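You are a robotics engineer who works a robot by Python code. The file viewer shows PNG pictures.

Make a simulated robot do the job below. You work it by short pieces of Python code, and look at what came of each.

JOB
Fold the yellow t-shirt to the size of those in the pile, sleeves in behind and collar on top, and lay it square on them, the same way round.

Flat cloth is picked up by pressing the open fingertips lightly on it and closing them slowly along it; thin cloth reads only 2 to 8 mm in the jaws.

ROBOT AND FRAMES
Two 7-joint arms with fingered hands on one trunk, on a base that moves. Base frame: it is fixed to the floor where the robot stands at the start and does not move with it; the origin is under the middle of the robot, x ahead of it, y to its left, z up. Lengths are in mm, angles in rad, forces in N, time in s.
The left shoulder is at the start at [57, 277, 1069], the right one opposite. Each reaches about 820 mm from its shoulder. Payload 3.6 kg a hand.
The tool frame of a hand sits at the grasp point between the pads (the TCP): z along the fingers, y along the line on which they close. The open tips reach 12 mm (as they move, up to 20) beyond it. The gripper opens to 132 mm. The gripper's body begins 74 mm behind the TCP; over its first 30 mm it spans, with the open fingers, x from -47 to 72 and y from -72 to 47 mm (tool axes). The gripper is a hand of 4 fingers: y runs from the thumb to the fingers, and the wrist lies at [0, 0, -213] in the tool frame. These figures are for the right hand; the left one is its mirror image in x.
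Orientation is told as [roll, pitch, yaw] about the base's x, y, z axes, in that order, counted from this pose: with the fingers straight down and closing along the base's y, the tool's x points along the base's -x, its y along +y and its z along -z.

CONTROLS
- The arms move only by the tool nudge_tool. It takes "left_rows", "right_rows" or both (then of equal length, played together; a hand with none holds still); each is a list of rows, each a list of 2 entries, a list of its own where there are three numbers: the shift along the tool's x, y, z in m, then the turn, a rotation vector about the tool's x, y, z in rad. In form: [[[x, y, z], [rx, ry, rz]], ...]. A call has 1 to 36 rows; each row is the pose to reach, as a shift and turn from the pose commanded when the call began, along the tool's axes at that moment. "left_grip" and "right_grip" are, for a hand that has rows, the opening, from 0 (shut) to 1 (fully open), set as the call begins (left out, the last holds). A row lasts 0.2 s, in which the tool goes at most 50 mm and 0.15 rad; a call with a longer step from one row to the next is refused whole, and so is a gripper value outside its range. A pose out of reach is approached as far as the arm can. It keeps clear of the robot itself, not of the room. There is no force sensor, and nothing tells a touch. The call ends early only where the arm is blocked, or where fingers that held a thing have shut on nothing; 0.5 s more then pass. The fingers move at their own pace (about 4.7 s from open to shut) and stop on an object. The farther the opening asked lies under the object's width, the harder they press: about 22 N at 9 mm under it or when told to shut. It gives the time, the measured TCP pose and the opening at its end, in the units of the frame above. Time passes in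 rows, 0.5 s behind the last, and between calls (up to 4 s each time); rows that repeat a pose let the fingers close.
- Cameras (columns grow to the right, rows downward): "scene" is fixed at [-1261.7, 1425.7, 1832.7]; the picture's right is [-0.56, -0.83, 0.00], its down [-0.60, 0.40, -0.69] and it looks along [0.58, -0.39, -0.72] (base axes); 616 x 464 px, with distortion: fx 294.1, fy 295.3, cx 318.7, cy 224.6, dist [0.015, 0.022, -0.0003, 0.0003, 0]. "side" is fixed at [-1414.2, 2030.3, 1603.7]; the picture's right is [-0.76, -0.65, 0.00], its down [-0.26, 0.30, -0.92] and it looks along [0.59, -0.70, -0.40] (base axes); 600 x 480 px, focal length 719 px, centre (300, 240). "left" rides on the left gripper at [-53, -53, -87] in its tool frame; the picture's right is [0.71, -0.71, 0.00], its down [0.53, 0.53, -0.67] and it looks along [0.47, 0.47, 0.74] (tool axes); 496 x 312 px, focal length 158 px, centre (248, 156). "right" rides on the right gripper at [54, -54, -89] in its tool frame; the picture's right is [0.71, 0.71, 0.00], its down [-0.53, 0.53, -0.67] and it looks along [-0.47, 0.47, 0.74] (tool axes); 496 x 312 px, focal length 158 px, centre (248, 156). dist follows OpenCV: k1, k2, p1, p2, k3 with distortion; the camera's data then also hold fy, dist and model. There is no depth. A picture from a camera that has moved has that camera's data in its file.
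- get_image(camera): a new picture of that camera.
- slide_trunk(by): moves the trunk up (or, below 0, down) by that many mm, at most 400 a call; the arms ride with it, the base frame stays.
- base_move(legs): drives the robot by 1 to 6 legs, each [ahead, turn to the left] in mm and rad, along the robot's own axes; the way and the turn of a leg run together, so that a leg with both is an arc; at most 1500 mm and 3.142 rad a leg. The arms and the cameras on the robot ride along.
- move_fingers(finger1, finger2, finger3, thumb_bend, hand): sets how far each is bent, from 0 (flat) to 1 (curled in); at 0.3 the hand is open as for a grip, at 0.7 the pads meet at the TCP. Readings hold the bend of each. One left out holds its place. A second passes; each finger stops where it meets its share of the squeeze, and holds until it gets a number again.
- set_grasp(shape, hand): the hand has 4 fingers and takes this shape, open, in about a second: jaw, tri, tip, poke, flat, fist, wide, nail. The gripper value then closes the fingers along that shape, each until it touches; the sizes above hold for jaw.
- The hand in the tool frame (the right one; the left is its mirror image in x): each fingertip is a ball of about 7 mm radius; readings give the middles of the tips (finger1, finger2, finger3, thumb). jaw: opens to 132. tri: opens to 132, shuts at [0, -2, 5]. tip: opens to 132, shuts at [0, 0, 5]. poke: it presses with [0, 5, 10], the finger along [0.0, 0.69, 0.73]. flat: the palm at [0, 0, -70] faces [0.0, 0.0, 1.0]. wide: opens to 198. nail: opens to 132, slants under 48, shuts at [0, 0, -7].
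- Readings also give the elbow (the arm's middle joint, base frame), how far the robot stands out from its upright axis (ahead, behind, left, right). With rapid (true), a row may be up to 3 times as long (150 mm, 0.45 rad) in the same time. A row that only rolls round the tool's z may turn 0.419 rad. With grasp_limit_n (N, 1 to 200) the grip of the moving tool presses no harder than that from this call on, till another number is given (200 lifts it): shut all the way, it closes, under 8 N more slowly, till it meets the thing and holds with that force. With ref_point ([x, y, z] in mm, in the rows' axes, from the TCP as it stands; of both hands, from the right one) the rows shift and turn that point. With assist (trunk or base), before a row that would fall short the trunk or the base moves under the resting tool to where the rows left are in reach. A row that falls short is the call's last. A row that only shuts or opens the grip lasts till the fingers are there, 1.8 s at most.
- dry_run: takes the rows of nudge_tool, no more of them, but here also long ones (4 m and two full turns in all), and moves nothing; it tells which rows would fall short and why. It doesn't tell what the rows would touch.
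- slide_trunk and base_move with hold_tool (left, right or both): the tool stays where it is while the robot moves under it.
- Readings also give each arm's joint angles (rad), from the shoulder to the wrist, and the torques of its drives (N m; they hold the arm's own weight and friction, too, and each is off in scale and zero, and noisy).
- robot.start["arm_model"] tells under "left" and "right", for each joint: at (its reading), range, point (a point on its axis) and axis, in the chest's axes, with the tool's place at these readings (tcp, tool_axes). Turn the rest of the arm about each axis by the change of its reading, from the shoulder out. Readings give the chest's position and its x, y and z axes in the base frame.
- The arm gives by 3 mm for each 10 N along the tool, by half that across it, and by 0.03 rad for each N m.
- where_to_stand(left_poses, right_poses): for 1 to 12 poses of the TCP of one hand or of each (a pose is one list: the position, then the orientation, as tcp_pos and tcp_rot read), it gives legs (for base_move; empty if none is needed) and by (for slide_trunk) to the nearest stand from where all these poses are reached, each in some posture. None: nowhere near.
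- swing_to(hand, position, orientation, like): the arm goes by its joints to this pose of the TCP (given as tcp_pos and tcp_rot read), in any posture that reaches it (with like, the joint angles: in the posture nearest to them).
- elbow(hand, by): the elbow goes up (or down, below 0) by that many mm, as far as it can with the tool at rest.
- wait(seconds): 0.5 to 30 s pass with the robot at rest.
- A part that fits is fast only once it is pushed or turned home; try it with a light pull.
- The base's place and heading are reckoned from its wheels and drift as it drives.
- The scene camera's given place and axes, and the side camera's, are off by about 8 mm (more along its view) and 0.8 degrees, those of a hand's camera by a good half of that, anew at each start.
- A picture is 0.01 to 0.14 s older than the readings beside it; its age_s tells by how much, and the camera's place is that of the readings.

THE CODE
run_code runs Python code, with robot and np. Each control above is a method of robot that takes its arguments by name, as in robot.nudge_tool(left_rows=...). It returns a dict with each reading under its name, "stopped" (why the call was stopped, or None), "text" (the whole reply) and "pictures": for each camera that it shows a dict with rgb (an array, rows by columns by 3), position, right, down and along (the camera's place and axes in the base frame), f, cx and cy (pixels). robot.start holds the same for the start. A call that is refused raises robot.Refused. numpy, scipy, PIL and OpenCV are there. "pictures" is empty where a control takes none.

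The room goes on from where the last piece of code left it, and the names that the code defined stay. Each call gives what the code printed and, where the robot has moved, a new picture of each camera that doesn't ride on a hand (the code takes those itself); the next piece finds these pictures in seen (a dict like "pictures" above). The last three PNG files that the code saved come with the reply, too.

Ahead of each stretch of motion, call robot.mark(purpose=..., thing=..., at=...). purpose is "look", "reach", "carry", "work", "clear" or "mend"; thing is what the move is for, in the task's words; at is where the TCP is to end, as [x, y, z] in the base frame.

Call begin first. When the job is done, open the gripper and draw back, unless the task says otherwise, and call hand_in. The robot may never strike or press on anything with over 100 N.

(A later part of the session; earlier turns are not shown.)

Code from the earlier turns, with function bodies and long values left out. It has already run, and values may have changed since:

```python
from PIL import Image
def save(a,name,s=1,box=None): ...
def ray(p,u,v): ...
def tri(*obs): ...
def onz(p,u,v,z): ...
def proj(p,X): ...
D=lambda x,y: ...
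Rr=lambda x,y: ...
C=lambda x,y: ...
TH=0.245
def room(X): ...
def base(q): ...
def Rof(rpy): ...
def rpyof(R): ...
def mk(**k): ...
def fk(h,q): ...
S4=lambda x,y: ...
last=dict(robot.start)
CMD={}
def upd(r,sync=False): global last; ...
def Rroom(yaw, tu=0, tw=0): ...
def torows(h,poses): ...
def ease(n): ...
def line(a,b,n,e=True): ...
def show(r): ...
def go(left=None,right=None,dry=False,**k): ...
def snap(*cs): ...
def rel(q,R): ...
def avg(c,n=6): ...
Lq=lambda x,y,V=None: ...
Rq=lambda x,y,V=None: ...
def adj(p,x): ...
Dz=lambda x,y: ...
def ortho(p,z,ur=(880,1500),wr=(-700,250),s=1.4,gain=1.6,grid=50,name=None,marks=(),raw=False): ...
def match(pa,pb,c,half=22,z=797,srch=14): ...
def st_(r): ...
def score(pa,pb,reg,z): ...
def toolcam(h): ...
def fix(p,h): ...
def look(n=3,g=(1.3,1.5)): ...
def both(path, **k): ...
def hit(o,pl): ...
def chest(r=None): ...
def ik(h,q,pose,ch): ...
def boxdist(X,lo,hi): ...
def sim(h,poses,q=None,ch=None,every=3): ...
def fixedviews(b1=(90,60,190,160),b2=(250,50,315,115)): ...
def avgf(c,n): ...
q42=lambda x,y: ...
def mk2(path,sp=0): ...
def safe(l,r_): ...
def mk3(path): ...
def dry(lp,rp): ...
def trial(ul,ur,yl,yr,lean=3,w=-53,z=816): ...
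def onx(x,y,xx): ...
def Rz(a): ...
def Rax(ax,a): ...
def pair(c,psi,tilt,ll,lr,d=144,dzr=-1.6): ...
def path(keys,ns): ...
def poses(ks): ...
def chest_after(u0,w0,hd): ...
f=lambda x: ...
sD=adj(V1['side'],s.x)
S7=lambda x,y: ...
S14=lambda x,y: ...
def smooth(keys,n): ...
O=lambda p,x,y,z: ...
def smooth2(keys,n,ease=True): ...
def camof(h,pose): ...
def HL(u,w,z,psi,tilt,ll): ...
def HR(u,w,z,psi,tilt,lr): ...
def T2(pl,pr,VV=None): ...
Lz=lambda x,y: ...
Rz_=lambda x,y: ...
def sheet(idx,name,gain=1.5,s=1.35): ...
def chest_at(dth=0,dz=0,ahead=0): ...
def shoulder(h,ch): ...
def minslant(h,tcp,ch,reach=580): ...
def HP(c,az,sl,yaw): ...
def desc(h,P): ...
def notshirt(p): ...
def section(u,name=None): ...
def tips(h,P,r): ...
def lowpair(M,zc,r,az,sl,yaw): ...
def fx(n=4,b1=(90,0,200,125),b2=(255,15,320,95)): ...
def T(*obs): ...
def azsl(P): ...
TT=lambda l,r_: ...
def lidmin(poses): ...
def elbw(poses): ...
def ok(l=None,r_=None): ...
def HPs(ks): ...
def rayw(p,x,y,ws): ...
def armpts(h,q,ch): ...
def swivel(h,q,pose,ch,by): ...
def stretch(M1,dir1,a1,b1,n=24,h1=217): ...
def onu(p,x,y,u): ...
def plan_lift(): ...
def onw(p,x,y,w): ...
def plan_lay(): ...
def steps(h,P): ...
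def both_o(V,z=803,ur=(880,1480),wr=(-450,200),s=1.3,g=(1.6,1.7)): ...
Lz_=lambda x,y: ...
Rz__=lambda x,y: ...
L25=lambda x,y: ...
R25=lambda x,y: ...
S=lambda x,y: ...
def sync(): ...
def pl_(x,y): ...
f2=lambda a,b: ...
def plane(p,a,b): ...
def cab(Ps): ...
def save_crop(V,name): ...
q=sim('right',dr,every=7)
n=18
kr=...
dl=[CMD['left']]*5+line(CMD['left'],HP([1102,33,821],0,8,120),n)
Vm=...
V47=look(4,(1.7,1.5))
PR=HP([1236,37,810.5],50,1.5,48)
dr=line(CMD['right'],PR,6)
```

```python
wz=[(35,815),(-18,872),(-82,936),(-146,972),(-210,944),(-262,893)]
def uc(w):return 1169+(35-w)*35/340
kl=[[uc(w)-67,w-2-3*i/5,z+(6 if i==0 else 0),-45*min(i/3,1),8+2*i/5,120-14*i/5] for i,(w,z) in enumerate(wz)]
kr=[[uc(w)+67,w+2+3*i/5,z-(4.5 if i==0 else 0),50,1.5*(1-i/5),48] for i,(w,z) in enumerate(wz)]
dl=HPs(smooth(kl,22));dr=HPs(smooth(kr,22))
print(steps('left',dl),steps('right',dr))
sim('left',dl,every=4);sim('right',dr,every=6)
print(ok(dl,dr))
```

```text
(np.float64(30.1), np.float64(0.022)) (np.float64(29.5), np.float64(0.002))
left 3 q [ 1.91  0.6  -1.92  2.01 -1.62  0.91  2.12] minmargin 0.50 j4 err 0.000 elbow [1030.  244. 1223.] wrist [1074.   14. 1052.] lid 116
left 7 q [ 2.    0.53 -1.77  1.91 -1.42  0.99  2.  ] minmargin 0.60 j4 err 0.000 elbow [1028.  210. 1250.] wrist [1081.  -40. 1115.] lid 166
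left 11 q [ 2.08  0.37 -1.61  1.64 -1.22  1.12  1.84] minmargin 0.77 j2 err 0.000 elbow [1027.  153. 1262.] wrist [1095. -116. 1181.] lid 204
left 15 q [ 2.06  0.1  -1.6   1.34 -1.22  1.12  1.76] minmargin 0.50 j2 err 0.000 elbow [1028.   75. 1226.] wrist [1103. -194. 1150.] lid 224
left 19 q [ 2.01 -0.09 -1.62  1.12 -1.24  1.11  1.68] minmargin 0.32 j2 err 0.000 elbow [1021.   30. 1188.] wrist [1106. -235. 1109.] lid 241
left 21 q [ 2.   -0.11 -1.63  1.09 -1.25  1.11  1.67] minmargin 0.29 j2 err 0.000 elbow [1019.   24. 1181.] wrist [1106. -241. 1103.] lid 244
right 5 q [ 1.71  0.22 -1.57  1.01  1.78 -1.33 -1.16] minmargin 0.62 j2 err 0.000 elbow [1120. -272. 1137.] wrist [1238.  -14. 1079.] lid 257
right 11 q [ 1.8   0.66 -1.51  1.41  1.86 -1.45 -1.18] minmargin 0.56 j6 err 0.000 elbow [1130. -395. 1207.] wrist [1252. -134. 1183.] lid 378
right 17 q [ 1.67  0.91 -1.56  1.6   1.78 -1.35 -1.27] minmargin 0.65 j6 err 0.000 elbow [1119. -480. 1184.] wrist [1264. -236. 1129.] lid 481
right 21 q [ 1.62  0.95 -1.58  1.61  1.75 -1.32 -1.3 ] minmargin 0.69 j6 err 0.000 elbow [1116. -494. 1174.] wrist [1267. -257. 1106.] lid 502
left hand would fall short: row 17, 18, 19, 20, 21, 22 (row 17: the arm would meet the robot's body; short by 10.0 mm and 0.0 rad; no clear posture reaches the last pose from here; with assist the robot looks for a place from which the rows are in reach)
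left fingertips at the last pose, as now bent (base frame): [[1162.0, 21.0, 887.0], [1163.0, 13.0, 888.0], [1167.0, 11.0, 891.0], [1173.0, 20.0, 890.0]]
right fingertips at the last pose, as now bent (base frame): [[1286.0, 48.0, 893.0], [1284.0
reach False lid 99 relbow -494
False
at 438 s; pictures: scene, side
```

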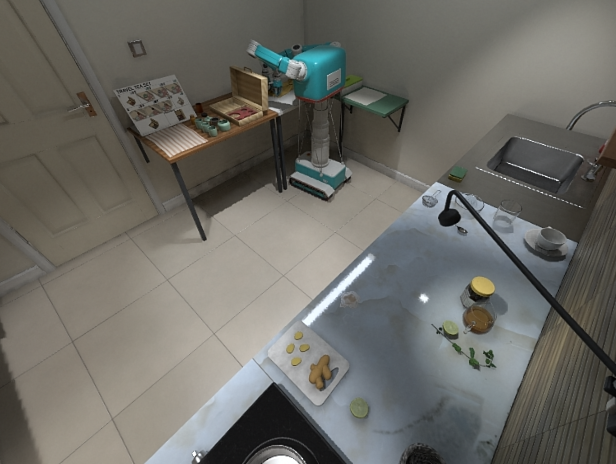

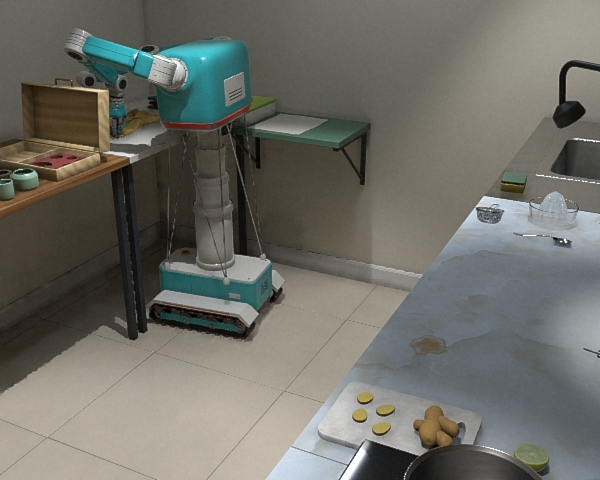

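```python
def KL(w,z,sl=10,az=-45,yaw=110):return [uc(w)-67,w-2-3*(35-w)/340,z,az,sl,yaw]
def KR(w,z,sl=0,az=30,yaw=48):return [uc(w)+67,w+2+3*(35-w)/340,z,az,sl,yaw]
kl=[[1102,33,821,0,8,120],KL(-18,872,8,-10,118),KL(-85,938,8,-20,114),KL(-158,970,8,-30,110)]
kr=[[1236,37,810.5,50,1.5,48],KR(-18,872,3,45),KR(-85,938,6,35),KR(-158,970,8,30)]
dl=HPs(smooth(kl,14));dr=HPs(smooth(kr,14))
print(steps('left',dl),steps('right',dr),ok(dl,dr))
ql=sim('left',dl,every=14);qr=sim('right',dr,every=14)
for t in (.33,.66,1):
    ch=chest_at(-.30*t,0,-22*t);ql=sim('left',dl[-1:],ql,ch);qr=sim('right',dr[-1:],qr,ch)
l2=HPs(smooth([kl[-1],KL(-215,940,8,-40,108),KL(-270,885,6,-50,106),KL(-303,840,4,-50,105)],10))
r2=HPs(smooth([kr[-1],KR(-215,940,6),KR(-270,885,4),KR(-303,840,2)],10))
ql=sim('left',l2,ql,ch,5);qr=sim('right',r2,qr,ch,5)
sim('left',line(l2[-1],HP([1128,-318,814],0,0,105),3),ql,ch);sim('right',line(r2[-1],HP([1280,-308,814],0,0,48),3),qr,ch);
```

```text
reach True lid 99 relbow -436
(np.float64(30.9), np.float64(0.025)) (np.float64(30.7), np.float64(0.018)) True
left 13 q [ 2.1   0.28 -1.6   1.54 -1.2   1.17  1.8 ] minmargin 0.68 j2 err 0.000 elbow [1026.  123. 1258.] wrist [1096. -147. 1181.] lid 215
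right 13 q [ 1.8   0.8  -1.53  1.61  1.77 -1.32 -1.1 ] minmargin 0.69 j6 err 0.000 elbow [1122. -436. 1215.] wrist [1230. -169. 1181.] lid 404
left 0 q [ 2.08  0.38 -1.63  1.62 -1.22  1.15  1.87] minmargin 0.78 j2 err 0.000 elbow [1044.  125. 1264.] wrist [1096. -147. 1181.] lid 220
right 0 q [ 1.81  0.63 -1.51  1.42  1.78 -1.34 -1.22] minmargin 0.67 j6 err 0.000 elbow [1094. -423. 1208.] wrist [1230. -169. 1181.] lid 404
left 0 q [ 2.08  0.49 -1.67  1.71 -1.23  1.14  1.94] minmargin 0.80 j4 err 0.000 elbow [1062.  126. 1271.] wrist [1096. -147. 1181.] lid 225
right 0 q [ 1.83  0.47 -1.5   1.22  1.8  -1.36 -1.34] minmargin 0.65 j6 err 0.000 elbow [1064. -405. 1199.] wrist [1230. -169. 1181.] lid 404
left 0 q [ 2.08  0.59 -1.7   1.79 -1.24  1.12  2.01] minmargin 0.72 j4 err 0.000 elbow [1079.  126. 1277.] wrist [1096. -147. 1181.] lid 230
right 0 q [ 1.85  0.28 -1.47  0.98  1.81 -1.39 -1.5 ] minmargin 0.62 j6 err 0.000 elbow [1030. -378. 1188.] wrist [1230. -169. 1181.] lid 404
left 4 q [ 1.97  0.29 -1.7   1.44 -1.25  1.1   1.9 ] minmargin 0.69 j2 err 0.000 elbow [1083.   42. 1220.] wrist [1112. -230. 1125.] lid 247
left 9 q [ 1.83 -0.02 -1.73  0.98 -1.23  1.15  1.7 ] minmargin 0.38 j2 err 0.000 elbow [1060.  -30. 1143.] wrist [1127. -297. 1052.] lid 282
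right 4 q [ 1.72  0.43 -1.53  1.08  1.78 -1.34 -1.59] minmargin 0.67 j6 err 0.000 elbow [1032. -438. 1161.] wrist [1249. -249. 1126.] lid 488
right 9 q [ 1.59  0.46 -1.58  1.01  1.75 -1.29 -1.71] minmargin 0.72 j6 err 0.000 elbow [1030. -458. 1119.] wrist [1264. -302. 1053.] lid 544
left 2 q [ 1.77 -0.16 -1.73  0.76 -1.2   1.23  1.6 ] minmargin 0.24 j2 err 0.000 elbow [1039.  -56. 1112.] wrist [1128. -318. 1027.] lid 303
right 2 q [ 1.54  0.38 -1.59  0.84  1.75 -1.3  -1.82] minmargin 0.71 j6 err 0.000 elbow [1033. -440. 1099.] wrist [1280. -308. 1027.] lid 553
at 438 s; pictures: scene, side
```

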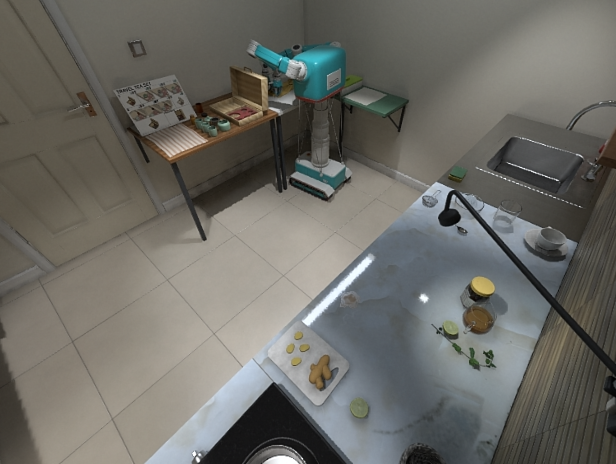

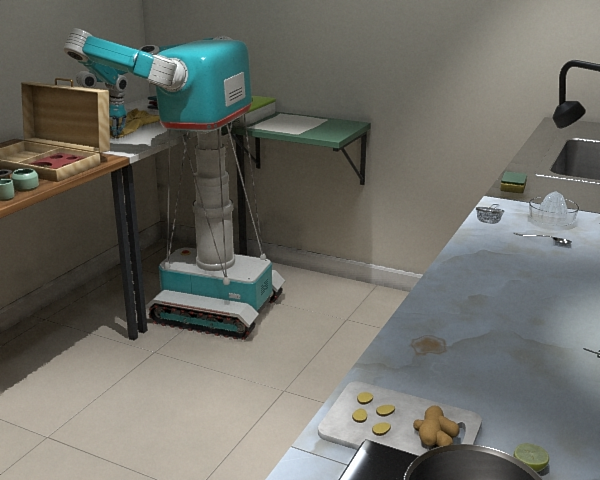

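```python
def dry(l=None,r_=None):
    a={}
    if l is not None:a['left_rows']=torows('left',l)
    if r_ is not None:a['right_rows']=torows('right',r_)
    t=robot.dry_run(**a)['text'];return t.split('\n')[0][:260]
l3=dl+HPs(smooth([kl[-1],KL(-215,944,10,-45,108),KL(-262,893,10,-45,106)],8))
r3=dr+line(dr[-1],HP([1330,-420,970],0,8,48),8)
print(dry(l3,r3))
r4=dr+HPs(smooth([kr[-1],KR(-215,944,0),KR(-262,893,0)],8))
print(dry(l3,r4))
print(dry(dl,None))
l5=dl+HPs(smooth([kl[-1],KL(-215,944,14,-20,118),KL(-262,893,14,-20,120)],8))
print(dry(l5,r4))
```

```text
left hand would fall short: row 19, 20, 21, 22 (row 19: the arm would meet the robot's body; short by 12.0 mm and 0.0 rad; no clear posture reaches the last pose from here; with assist the robot looks for a place from which the rows are in reach)
left hand would fall short: row 19, 20, 21, 22 (row 19: the arm would meet the robot's body; short by 12.0 mm and 0.0 rad; no clear posture reaches the last pose from here; with assist the robot looks for a place from which the rows are in reach)
left hand would fall short: row 9, 10, 11, 12, 13, 14 (row 9: the arm would meet the other arm; short by 9.0 mm and 0.0 rad; the last pose is in reach with the trunk moved by -150.0 mm; with assist the robot looks for a place from which the rows are in reach)
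left hand would fall short: row 19, 20, 21, 22 (row 19: the arm would meet the robot's body; short by 12.0 mm and 0.017 rad; no clear posture reaches the last pose from here; it does with the base 100.0 mm ahead and 0.0 to the left and the trunk moved by -300.
at 438 s; pictures: scene, side
```

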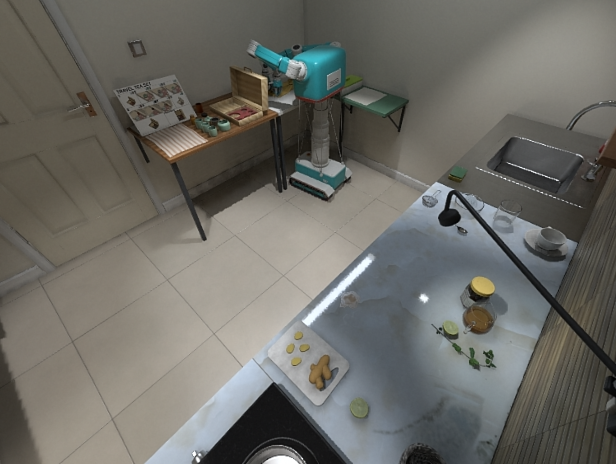

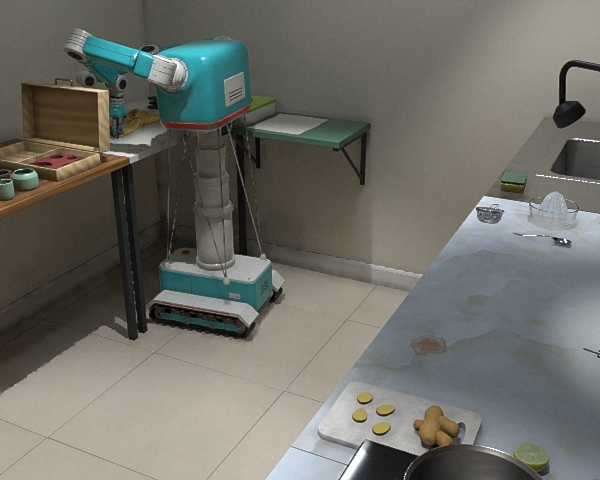

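```python
kr=[[1236,37,810.5,50,1.5,48],KR(-18,872,4,45),KR(-85,938,8,35),KR(-158,970,12,28)]
dr=HPs(smooth(kr,14))
print(steps('left',dl),steps('right',dr),ok(dl,dr))
ql=sim('left',dl,every=14);qr=sim('right',dr,every=14)
for t in (.33,.66,1):
    ch=chest_at(-.39*t,0,-11*t);ql=sim('left',dl[-1:],ql,ch);qr=sim('right',dr[-1:],qr,ch)
l2=HPs(smooth([kl[-1],KL(-215,940,8,-40,108),KL(-270,885,6,-50,106),KL(-303,840,4,-50,105)],10))
r2=HPs(smooth([kr[-1],KR(-215,940,9,20),KR(-270,885,6,15),KR(-303,840,3,10)],10))
ql=sim('left',l2,ql,ch,5);qr=sim('right',r2,qr,ch,5)
sim('left',line(l2[-1],HP([1128,-318,814],0,0,105),3),ql,ch);sim('right',line(r2[-1],HP([1280,-308,814],0,0,48),3),qr,ch);
# track corners from the side camera
for p in [(196,905),(585,1000),(735,830)]:print(room(onz(sD,100+p[0]/4,90+p[1]/4,40)))
print(room(np.array(list(last['robot x, y, heading'][:2])+[0.])))
```

```text
reach True lid 99 relbow -445
(np.float64(30.9), np.float64(0.025)) (np.float64(30.7), np.float64(0.024)) True
left 13 q [ 2.1   0.28 -1.6   1.54 -1.2   1.17  1.8 ] minmargin 0.68 j2 err 0.000 elbow [1026.  123. 1258.] wrist [1096. -147. 1181.] lid 215
right 13 q [ 1.81  0.83 -1.55  1.68  1.71 -1.26 -1.05] minmargin 0.75 j6 err 0.000 elbow [1120. -445. 1219.] wrist [1217. -175. 1178.] lid 406
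left 0 q [ 2.09  0.42 -1.64  1.67 -1.22  1.14  1.91] minmargin 0.82 j2 err 0.000 elbow [1054.  126. 1268.] wrist [1096. -147. 1181.] lid 223
right 0 q [ 1.83  0.63 -1.52  1.48  1.73 -1.27 -1.17] minmargin 0.74 j6 err 0.000 elbow [1088. -432. 1211.] wrist [1217. -175. 1178.] lid 406
left 0 q [ 2.09  0.55 -1.69  1.8  -1.24  1.12  2.02] minmargin 0.71 j4 err 0.000 elbow [1082.  125. 1278.] wrist [1096. -147. 1181.] lid 232
right 0 q [ 1.84  0.43 -1.49  1.26  1.75 -1.29 -1.32] minmargin 0.72 j6 err 0.000 elbow [1054. -413. 1200.] wrist [1217. -175. 1178.] lid 406
left 0 q [ 2.1   0.7  -1.74  1.93 -1.26  1.1   2.13] minmargin 0.58 j4 err 0.000 elbow [1109.  122. 1287.] wrist [1096. -147. 1181.] lid 241
right 0 q [ 1.87  0.21 -1.46  1.    1.78 -1.32 -1.49] minmargin 0.61 j2 err 0.000 elbow [1017. -384. 1188.] wrist [1217. -175. 1178.] lid 406
left 4 q [ 1.98  0.4  -1.74  1.6  -1.28  1.07  2.03] minmargin 0.80 j2 err 0.000 elbow [1116.   38. 1234.] wrist [1112. -230. 1125.] lid 257
left 9 q [ 1.84  0.11 -1.76  1.19 -1.26  1.1   1.85] minmargin 0.52 j2 err 0.000 elbow [1100.  -29. 1160.] wrist [1127. -297. 1052.] lid 286
right 4 q [ 1.75  0.33 -1.53  1.05  1.75 -1.31 -1.6 ] minmargin 0.70 j6 err 0.000 elbow [1018. -433. 1161.] wrist [1238. -248. 1125.] lid 488
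right 9 q [ 1.61  0.33 -1.58  0.92  1.74 -1.28 -1.75] minmargin 0.72 j6 err 0.000 elbow [1018. -447. 1116.] wrist [1260. -300. 1053.] lid 544
left 2 q [ 1.78  0.01 -1.76  1.02 -1.22  1.16  1.78] minmargin 0.41 j2 err 0.000 elbow [1086.  -52. 1132.] wrist [1128. -318. 1027.] lid 301
right 2 q [ 1.57  0.22 -1.58  0.68  1.76 -1.33 -1.91] minmargin 0.62 j2 err 0.000 elbow [1020. -418. 1092.] wrist [1280. -308. 1027.] lid 553
[938.7 136.3  40. ]
[457.1 115.5  40. ]
[ 491.4 -284.3   40. ]
[ 734.7 -119.1    0. ]
at 438 s; pictures: scene, side
```

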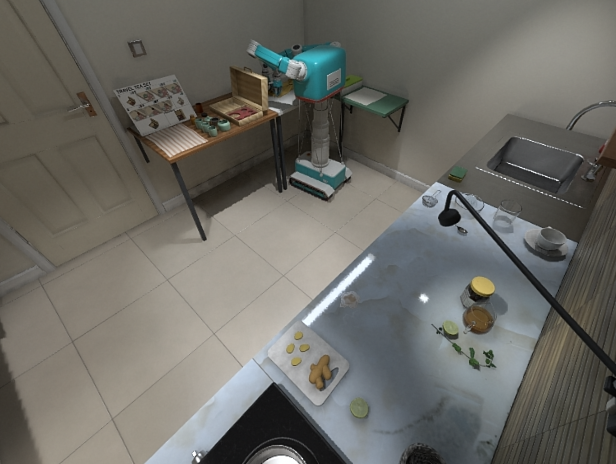

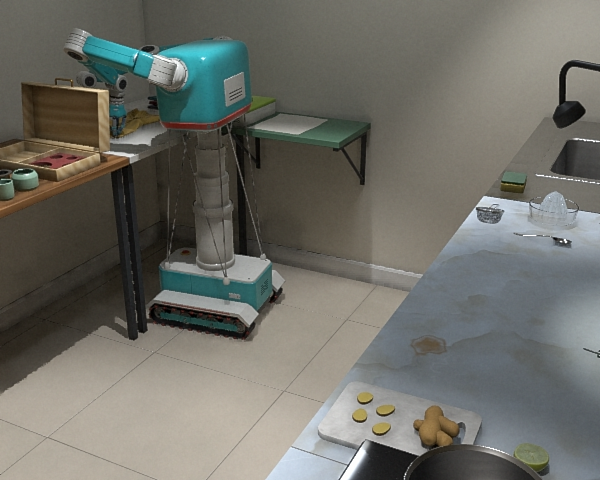

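```python
robot.mark(purpose='work',thing='fold the hem half of the yellow t-shirt over to the shoulders',at=r2[-1][0].tolist())
if ok(dl,dr):
    r=go(dl,dr)
V49=look(3,(1.5,1.5))
fx()
```

```text
reach True lid 99 relbow -445
t 441.2 stopped None
left [1122.4 -162.5  970.2] cmd [1121.9 -161.7  970. ] rot [ -5.2   6.3 109.8] w 0.8 elbow [1025.9  123.9 1259. ] q [ 2.1   0.28 -1.59  1.54 -1.2   1.17  1.8 ]
right [1255.7 -154.   970.7] cmd [1255.9 -154.3  970. ] rot [ -4.1 -10.9  48.5] w 3.5 elbow [1118.9 -443.6 1223.2] q [ 1.83  0.83 -1.56  1.68  1.72 -1.26 -1.05]
at 442 s; pictures: scene, side, l.png, r.png, f.png
```

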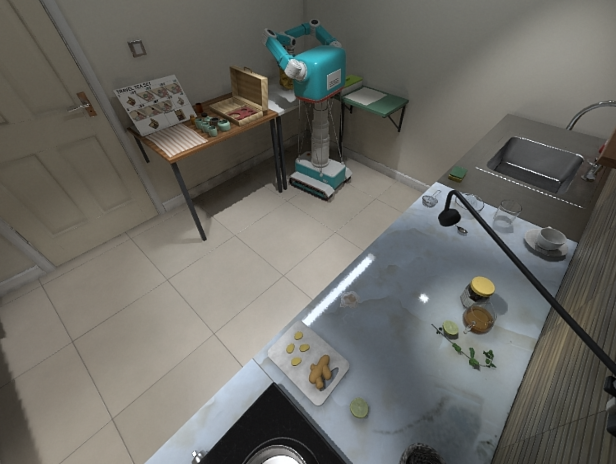

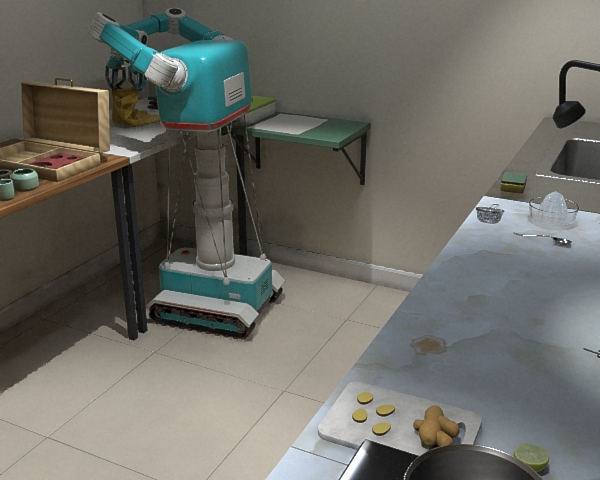

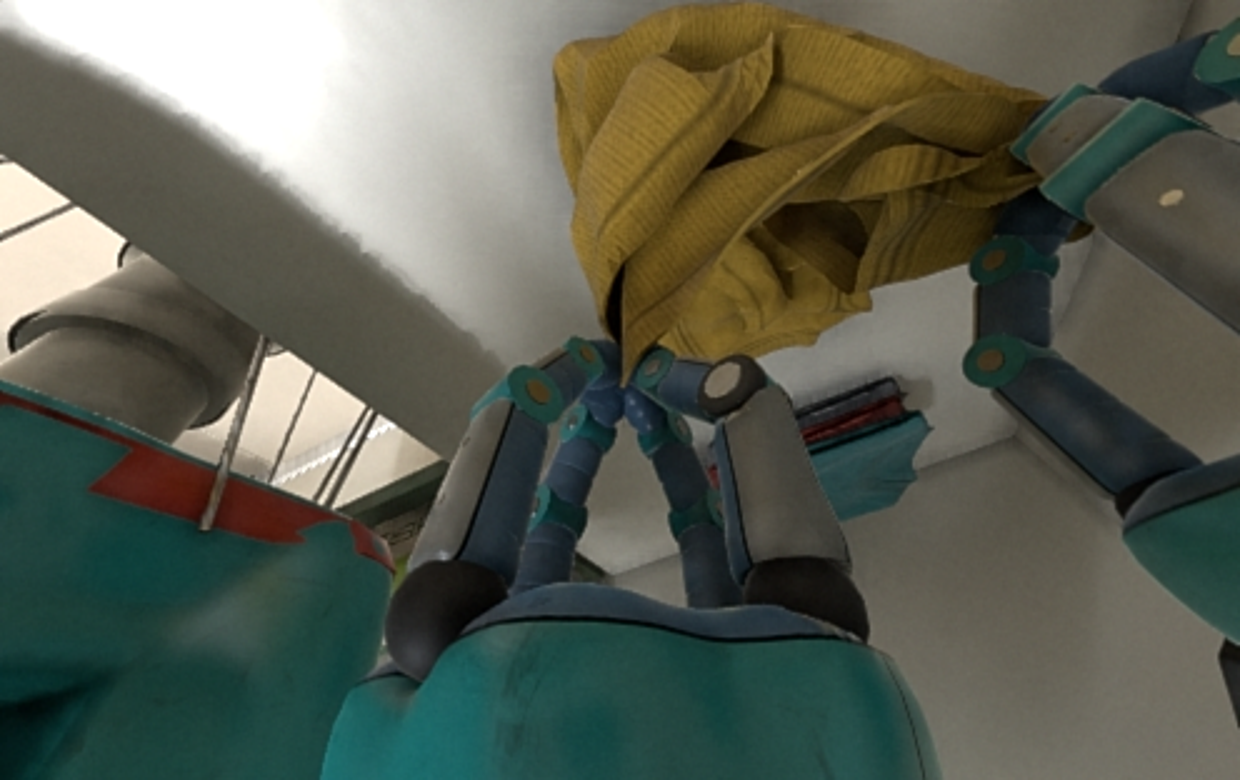

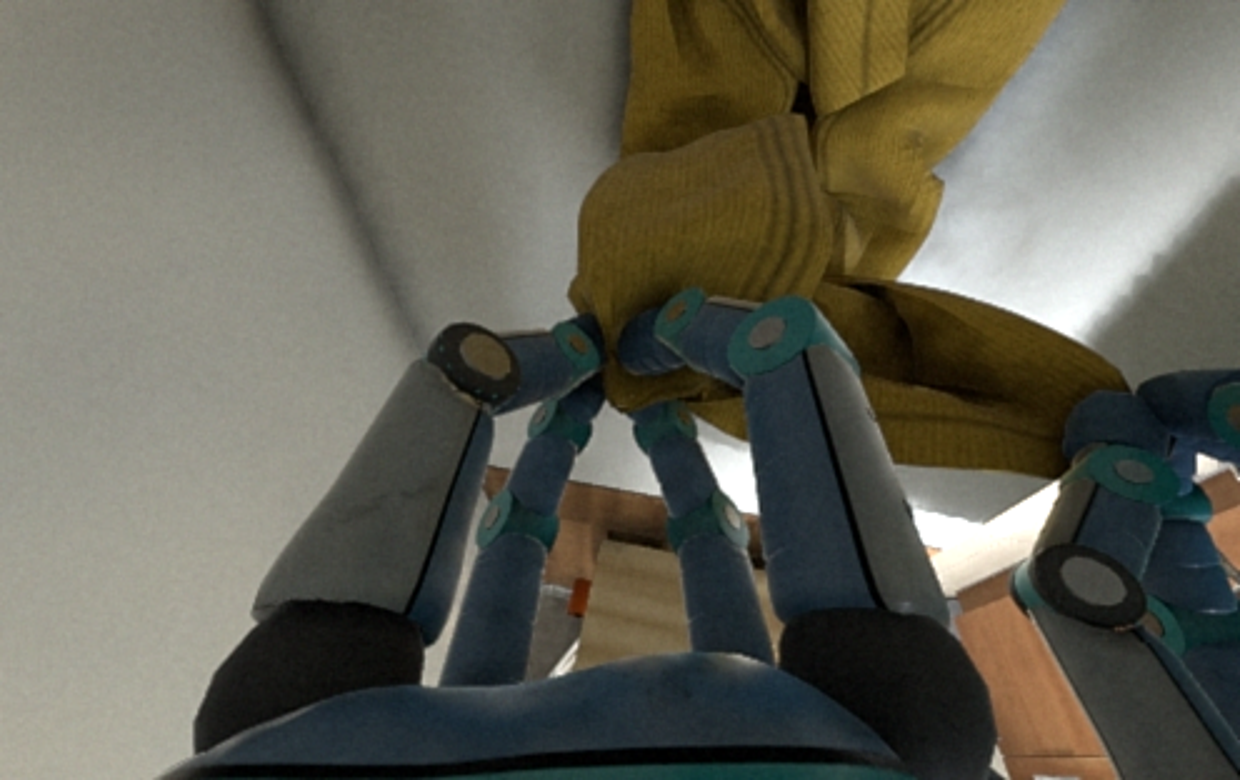

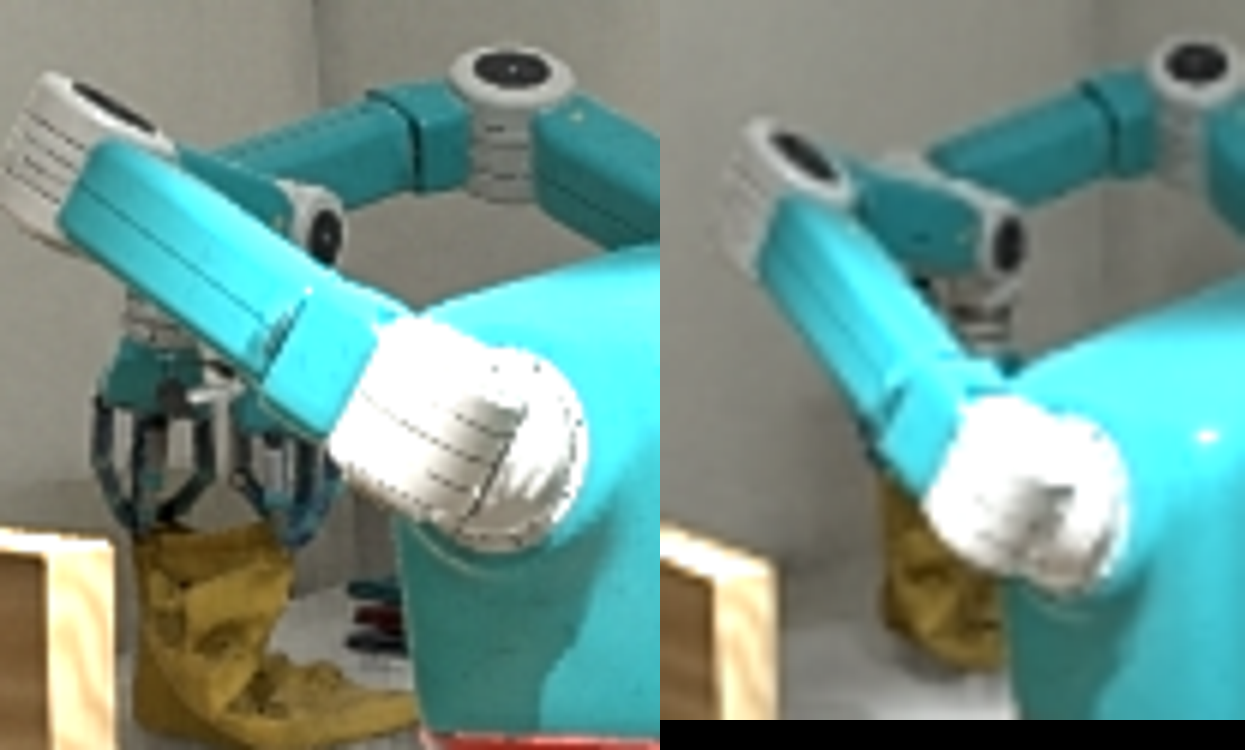

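```python
r=robot.base_move(legs=[[-12,-0.41]],hold_tool='both')
upd(r);sync();show(r);print(r['stopped'],room(np.array(list(r['robot x, y, heading'][:2])+[0.])),r['robot x, y, heading'][2]-TH,r['trunk travel left (down, up)'])
V50=look(3,(1.5,1.5))
both_o(V50,806,(1000,1380),(-450,50),1.7,(1.5,1.7))
```

```text
t 446.4 stopped None
left [1117.6 -163.8  970.8] cmd [1117.6 -163.8  970. ] rot [ -5.4   6.  109.8] w 0.8 elbow [1113.3  119.4 1287. ] q [ 2.1   0.65 -1.72  1.89 -1.25  1.12  2.16]
right [1250.9 -156.1  970.5] cmd [1250.9 -156.1  969.7] rot [ -4.  -11.3  47.9] w 3.5 elbow [1008.4 -382.8 1193. ] q [ 1.87  0.26 -1.47  1.06  1.79 -1.31 -1.49]
None [729.9 -95.4   0. ] -0.264 [-381.0, 295.0]
at 447 s; pictures: scene, side, l.png, r.png, o.png
```

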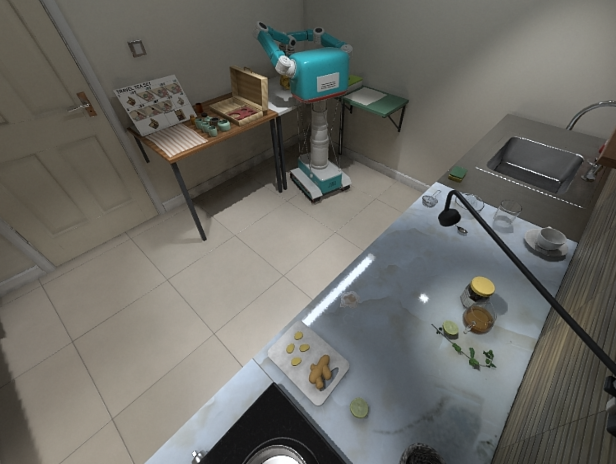

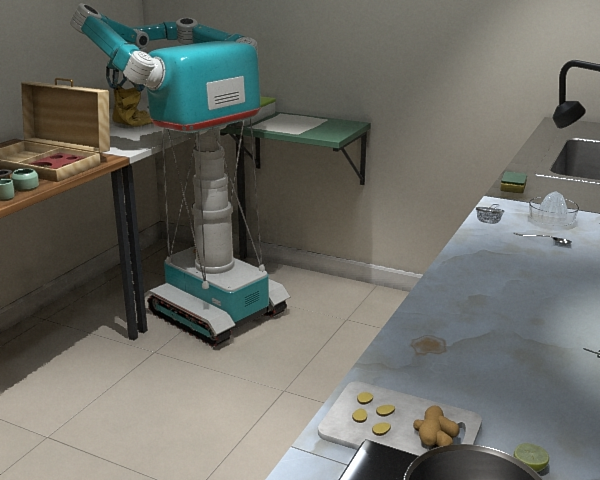

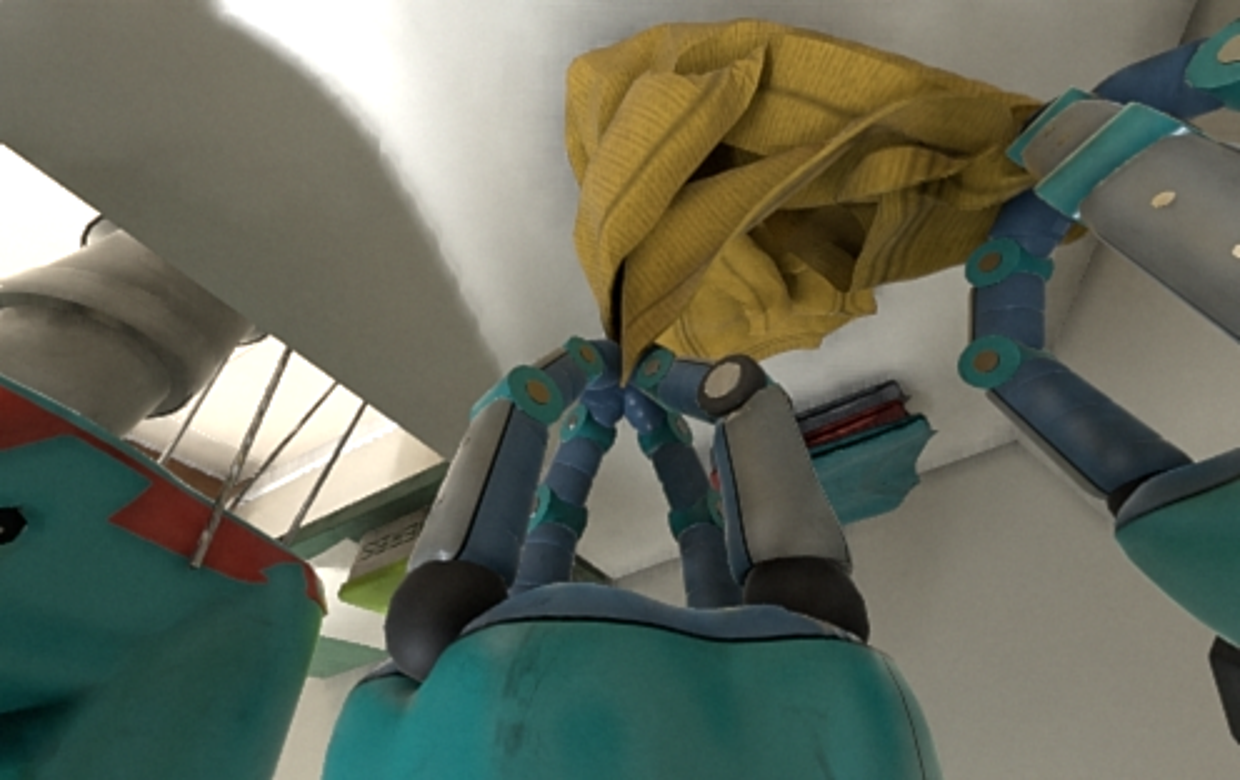

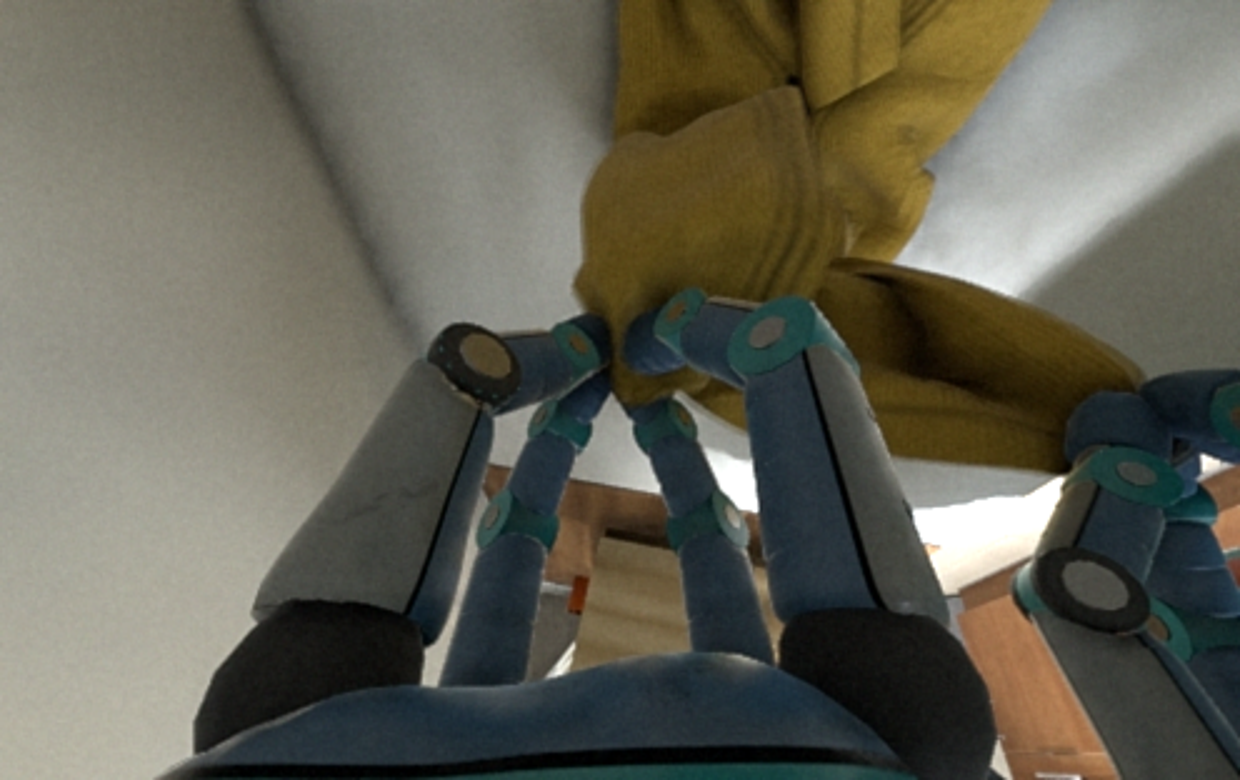

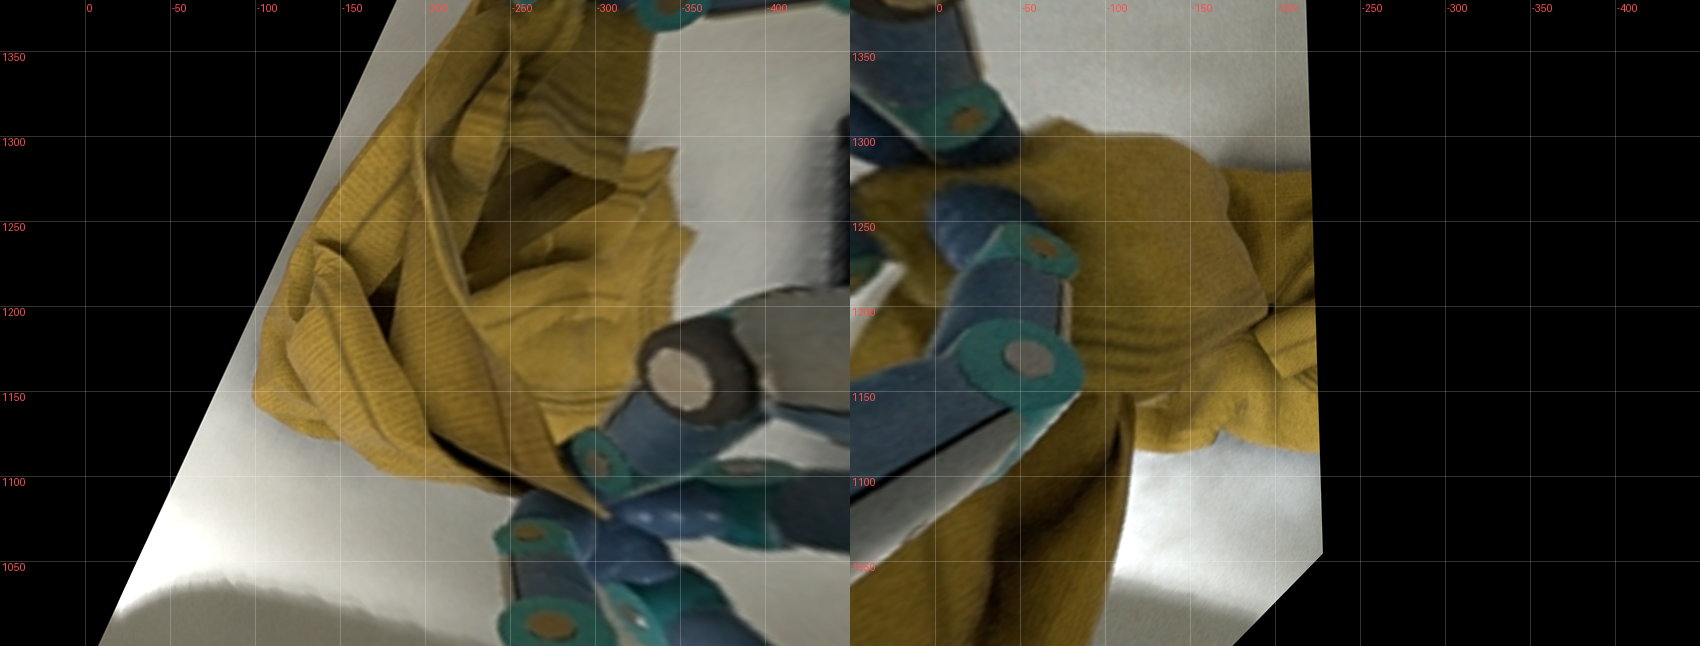

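```python
pl=room(CMD['left'][0]);pr=room(CMD['right'][0])
l2=HPs(smooth([[*pl,-30,8,110],[1126,-222,944,-40,9,110],[1131,-274,896,-50,9,110],[1133,-300,862,-50,9,110]],10))
r2=HPs(smooth([[*pr,28,12,48],[1259,-213,944,20,9,48],[1265,-265,896,15,7,48],[1268,-291,862,10,5,48]],10))
print(steps('left',l2),steps('right',r2))
if ok(l2,r2):
    r=go(l2,r2)
V51=look(4,(1.5,1.5))
both_o(V51,820,(1000,1380),(-450,50),1.7,(1.5,1.7))
```

```text
(np.float64(32.9), np.float64(0.014)) (np.float64(32.9), np.float64(0.021))
reach True lid 121 relbow -442
t 450.3 stopped None
left [1132.8 -300.6  862.6] cmd [1133. -300.  862.] rot [ -3.1   8.4 109.7] w 0.8 elbow [1104.3   -7.3 1183.9] q [ 1.9   0.17 -1.75  1.31 -1.32  1.04  2.06]
right [1268.  -291.5  862.5] cmd [1268. -291.  862.] rot [-3.2 -4.1 48.3] w 3.5 elbow [1006.9 -445.6 1132. ] q [ 1.64  0.39 -1.55  1.01  1.72 -1.28 -1.74]
at 451 s; pictures: scene, side, l.png, r.png, o.png
```

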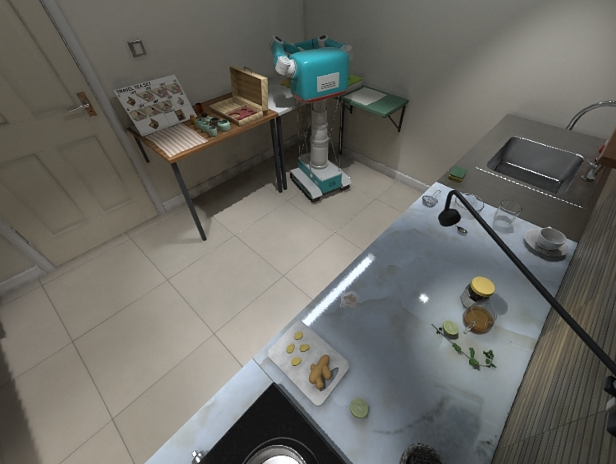

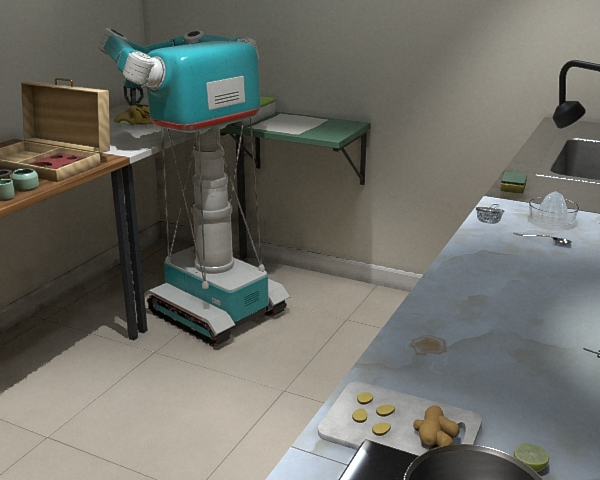

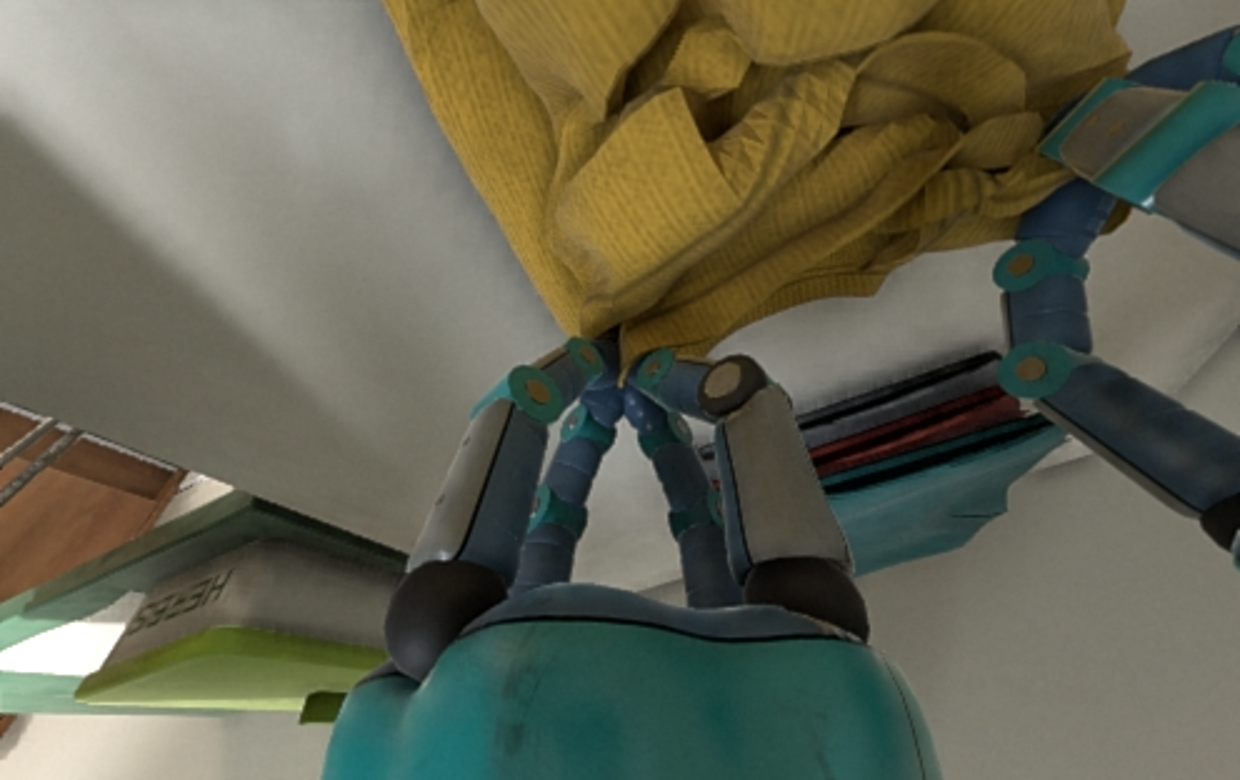

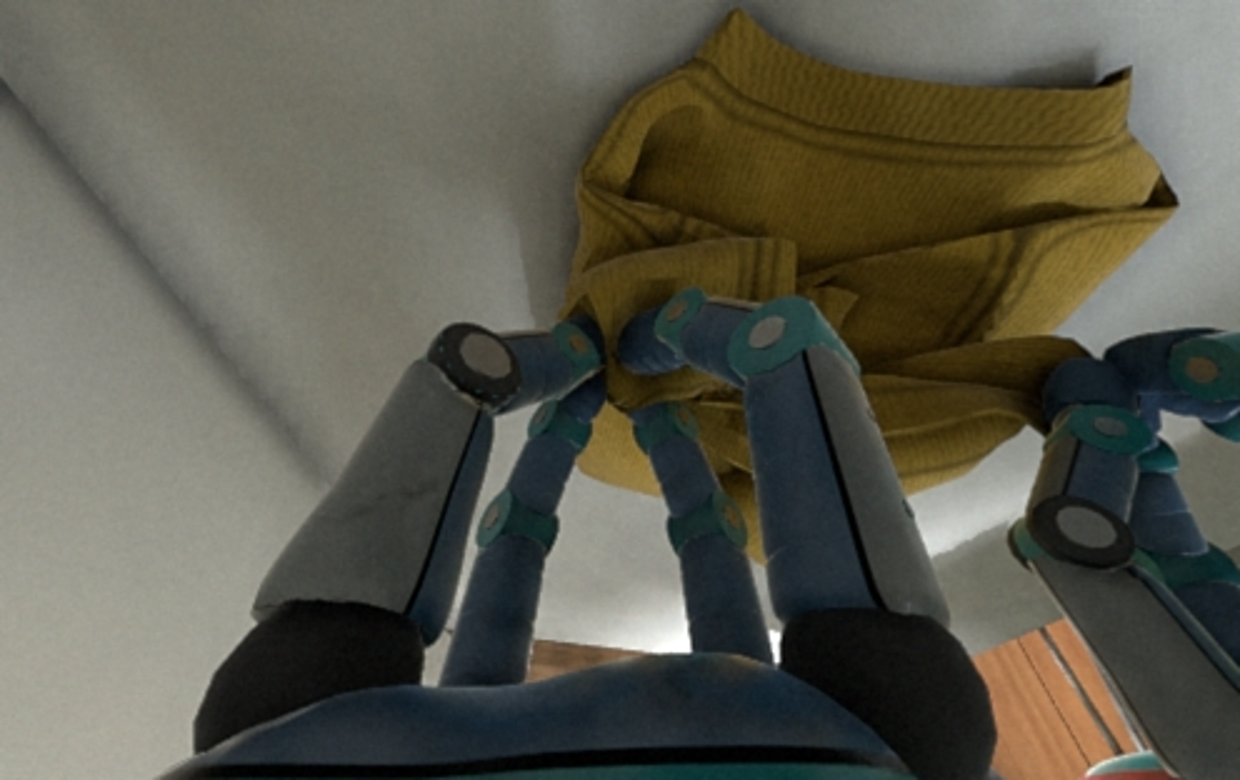

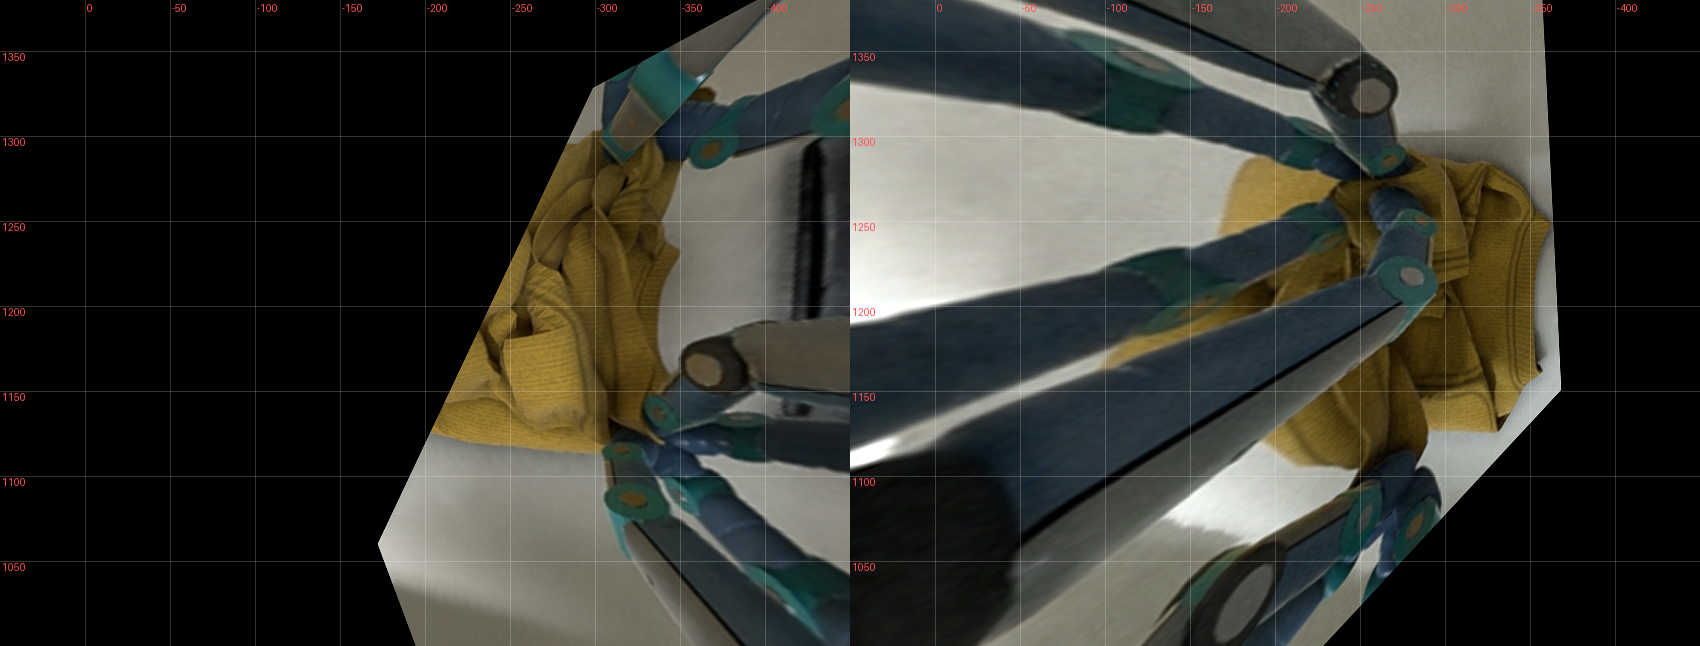

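```python
a=np.mean([robot.get_image(camera='side')['pictures']['side']['rgb'] for _ in range(12)],0)
Image.fromarray(np.clip((a/255)**.8*255*1.7,0,255).astype(np.uint8)).crop((100,80,160,140)).resize((900,900),Image.BICUBIC).save('f.png')
Vz={c:fix(avg(c,8),c) for c in ('left','right')}
im=np.clip(Vz['left']['rgb']*1.9,0,255).astype(np.uint8)
Image.fromarray(im).crop((140,0,470,170)).resize((330*5,170*5),Image.BICUBIC).save('l.png')
im=np.clip(Vz['right']['rgb']*2.1,0,255).astype(np.uint8)
Image.fromarray(im).crop((200,0,490,240)).resize((290*4,240*4),Image.BICUBIC).save('r.png')
for p in [(114,121),(120,124),(131,124),(118,115),(125,108)]:print(p,[np.round(onu(sD,*p,u)) for u in (1120,1200,1280)])
```

```text
(114, 121) [array([1120.,   26.,  866.]), array([1200.,  -66.,  837.]), array([1280., -157.,  807.])]
(120, 124) [array([1120.,   -9.,  846.]), array([1200., -102.,  815.]), array([1280., -195.,  785.])]
(131, 124) [array([1120.,  -80.,  830.]), array([1200., -175.,  799.]), array([1280., -271.,  768.])]
(118, 115) [array([1120.,   -3.,  886.]), array([1200.,  -95.,  857.]), array([1280., -187.,  828.])]
(125, 108) [array([1120.,  -51.,  905.]), array([1200., -145.,  877.]), array([1280., -240.,  849.])]
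at 451 s; pictures: f.png, l.png, r.png
```

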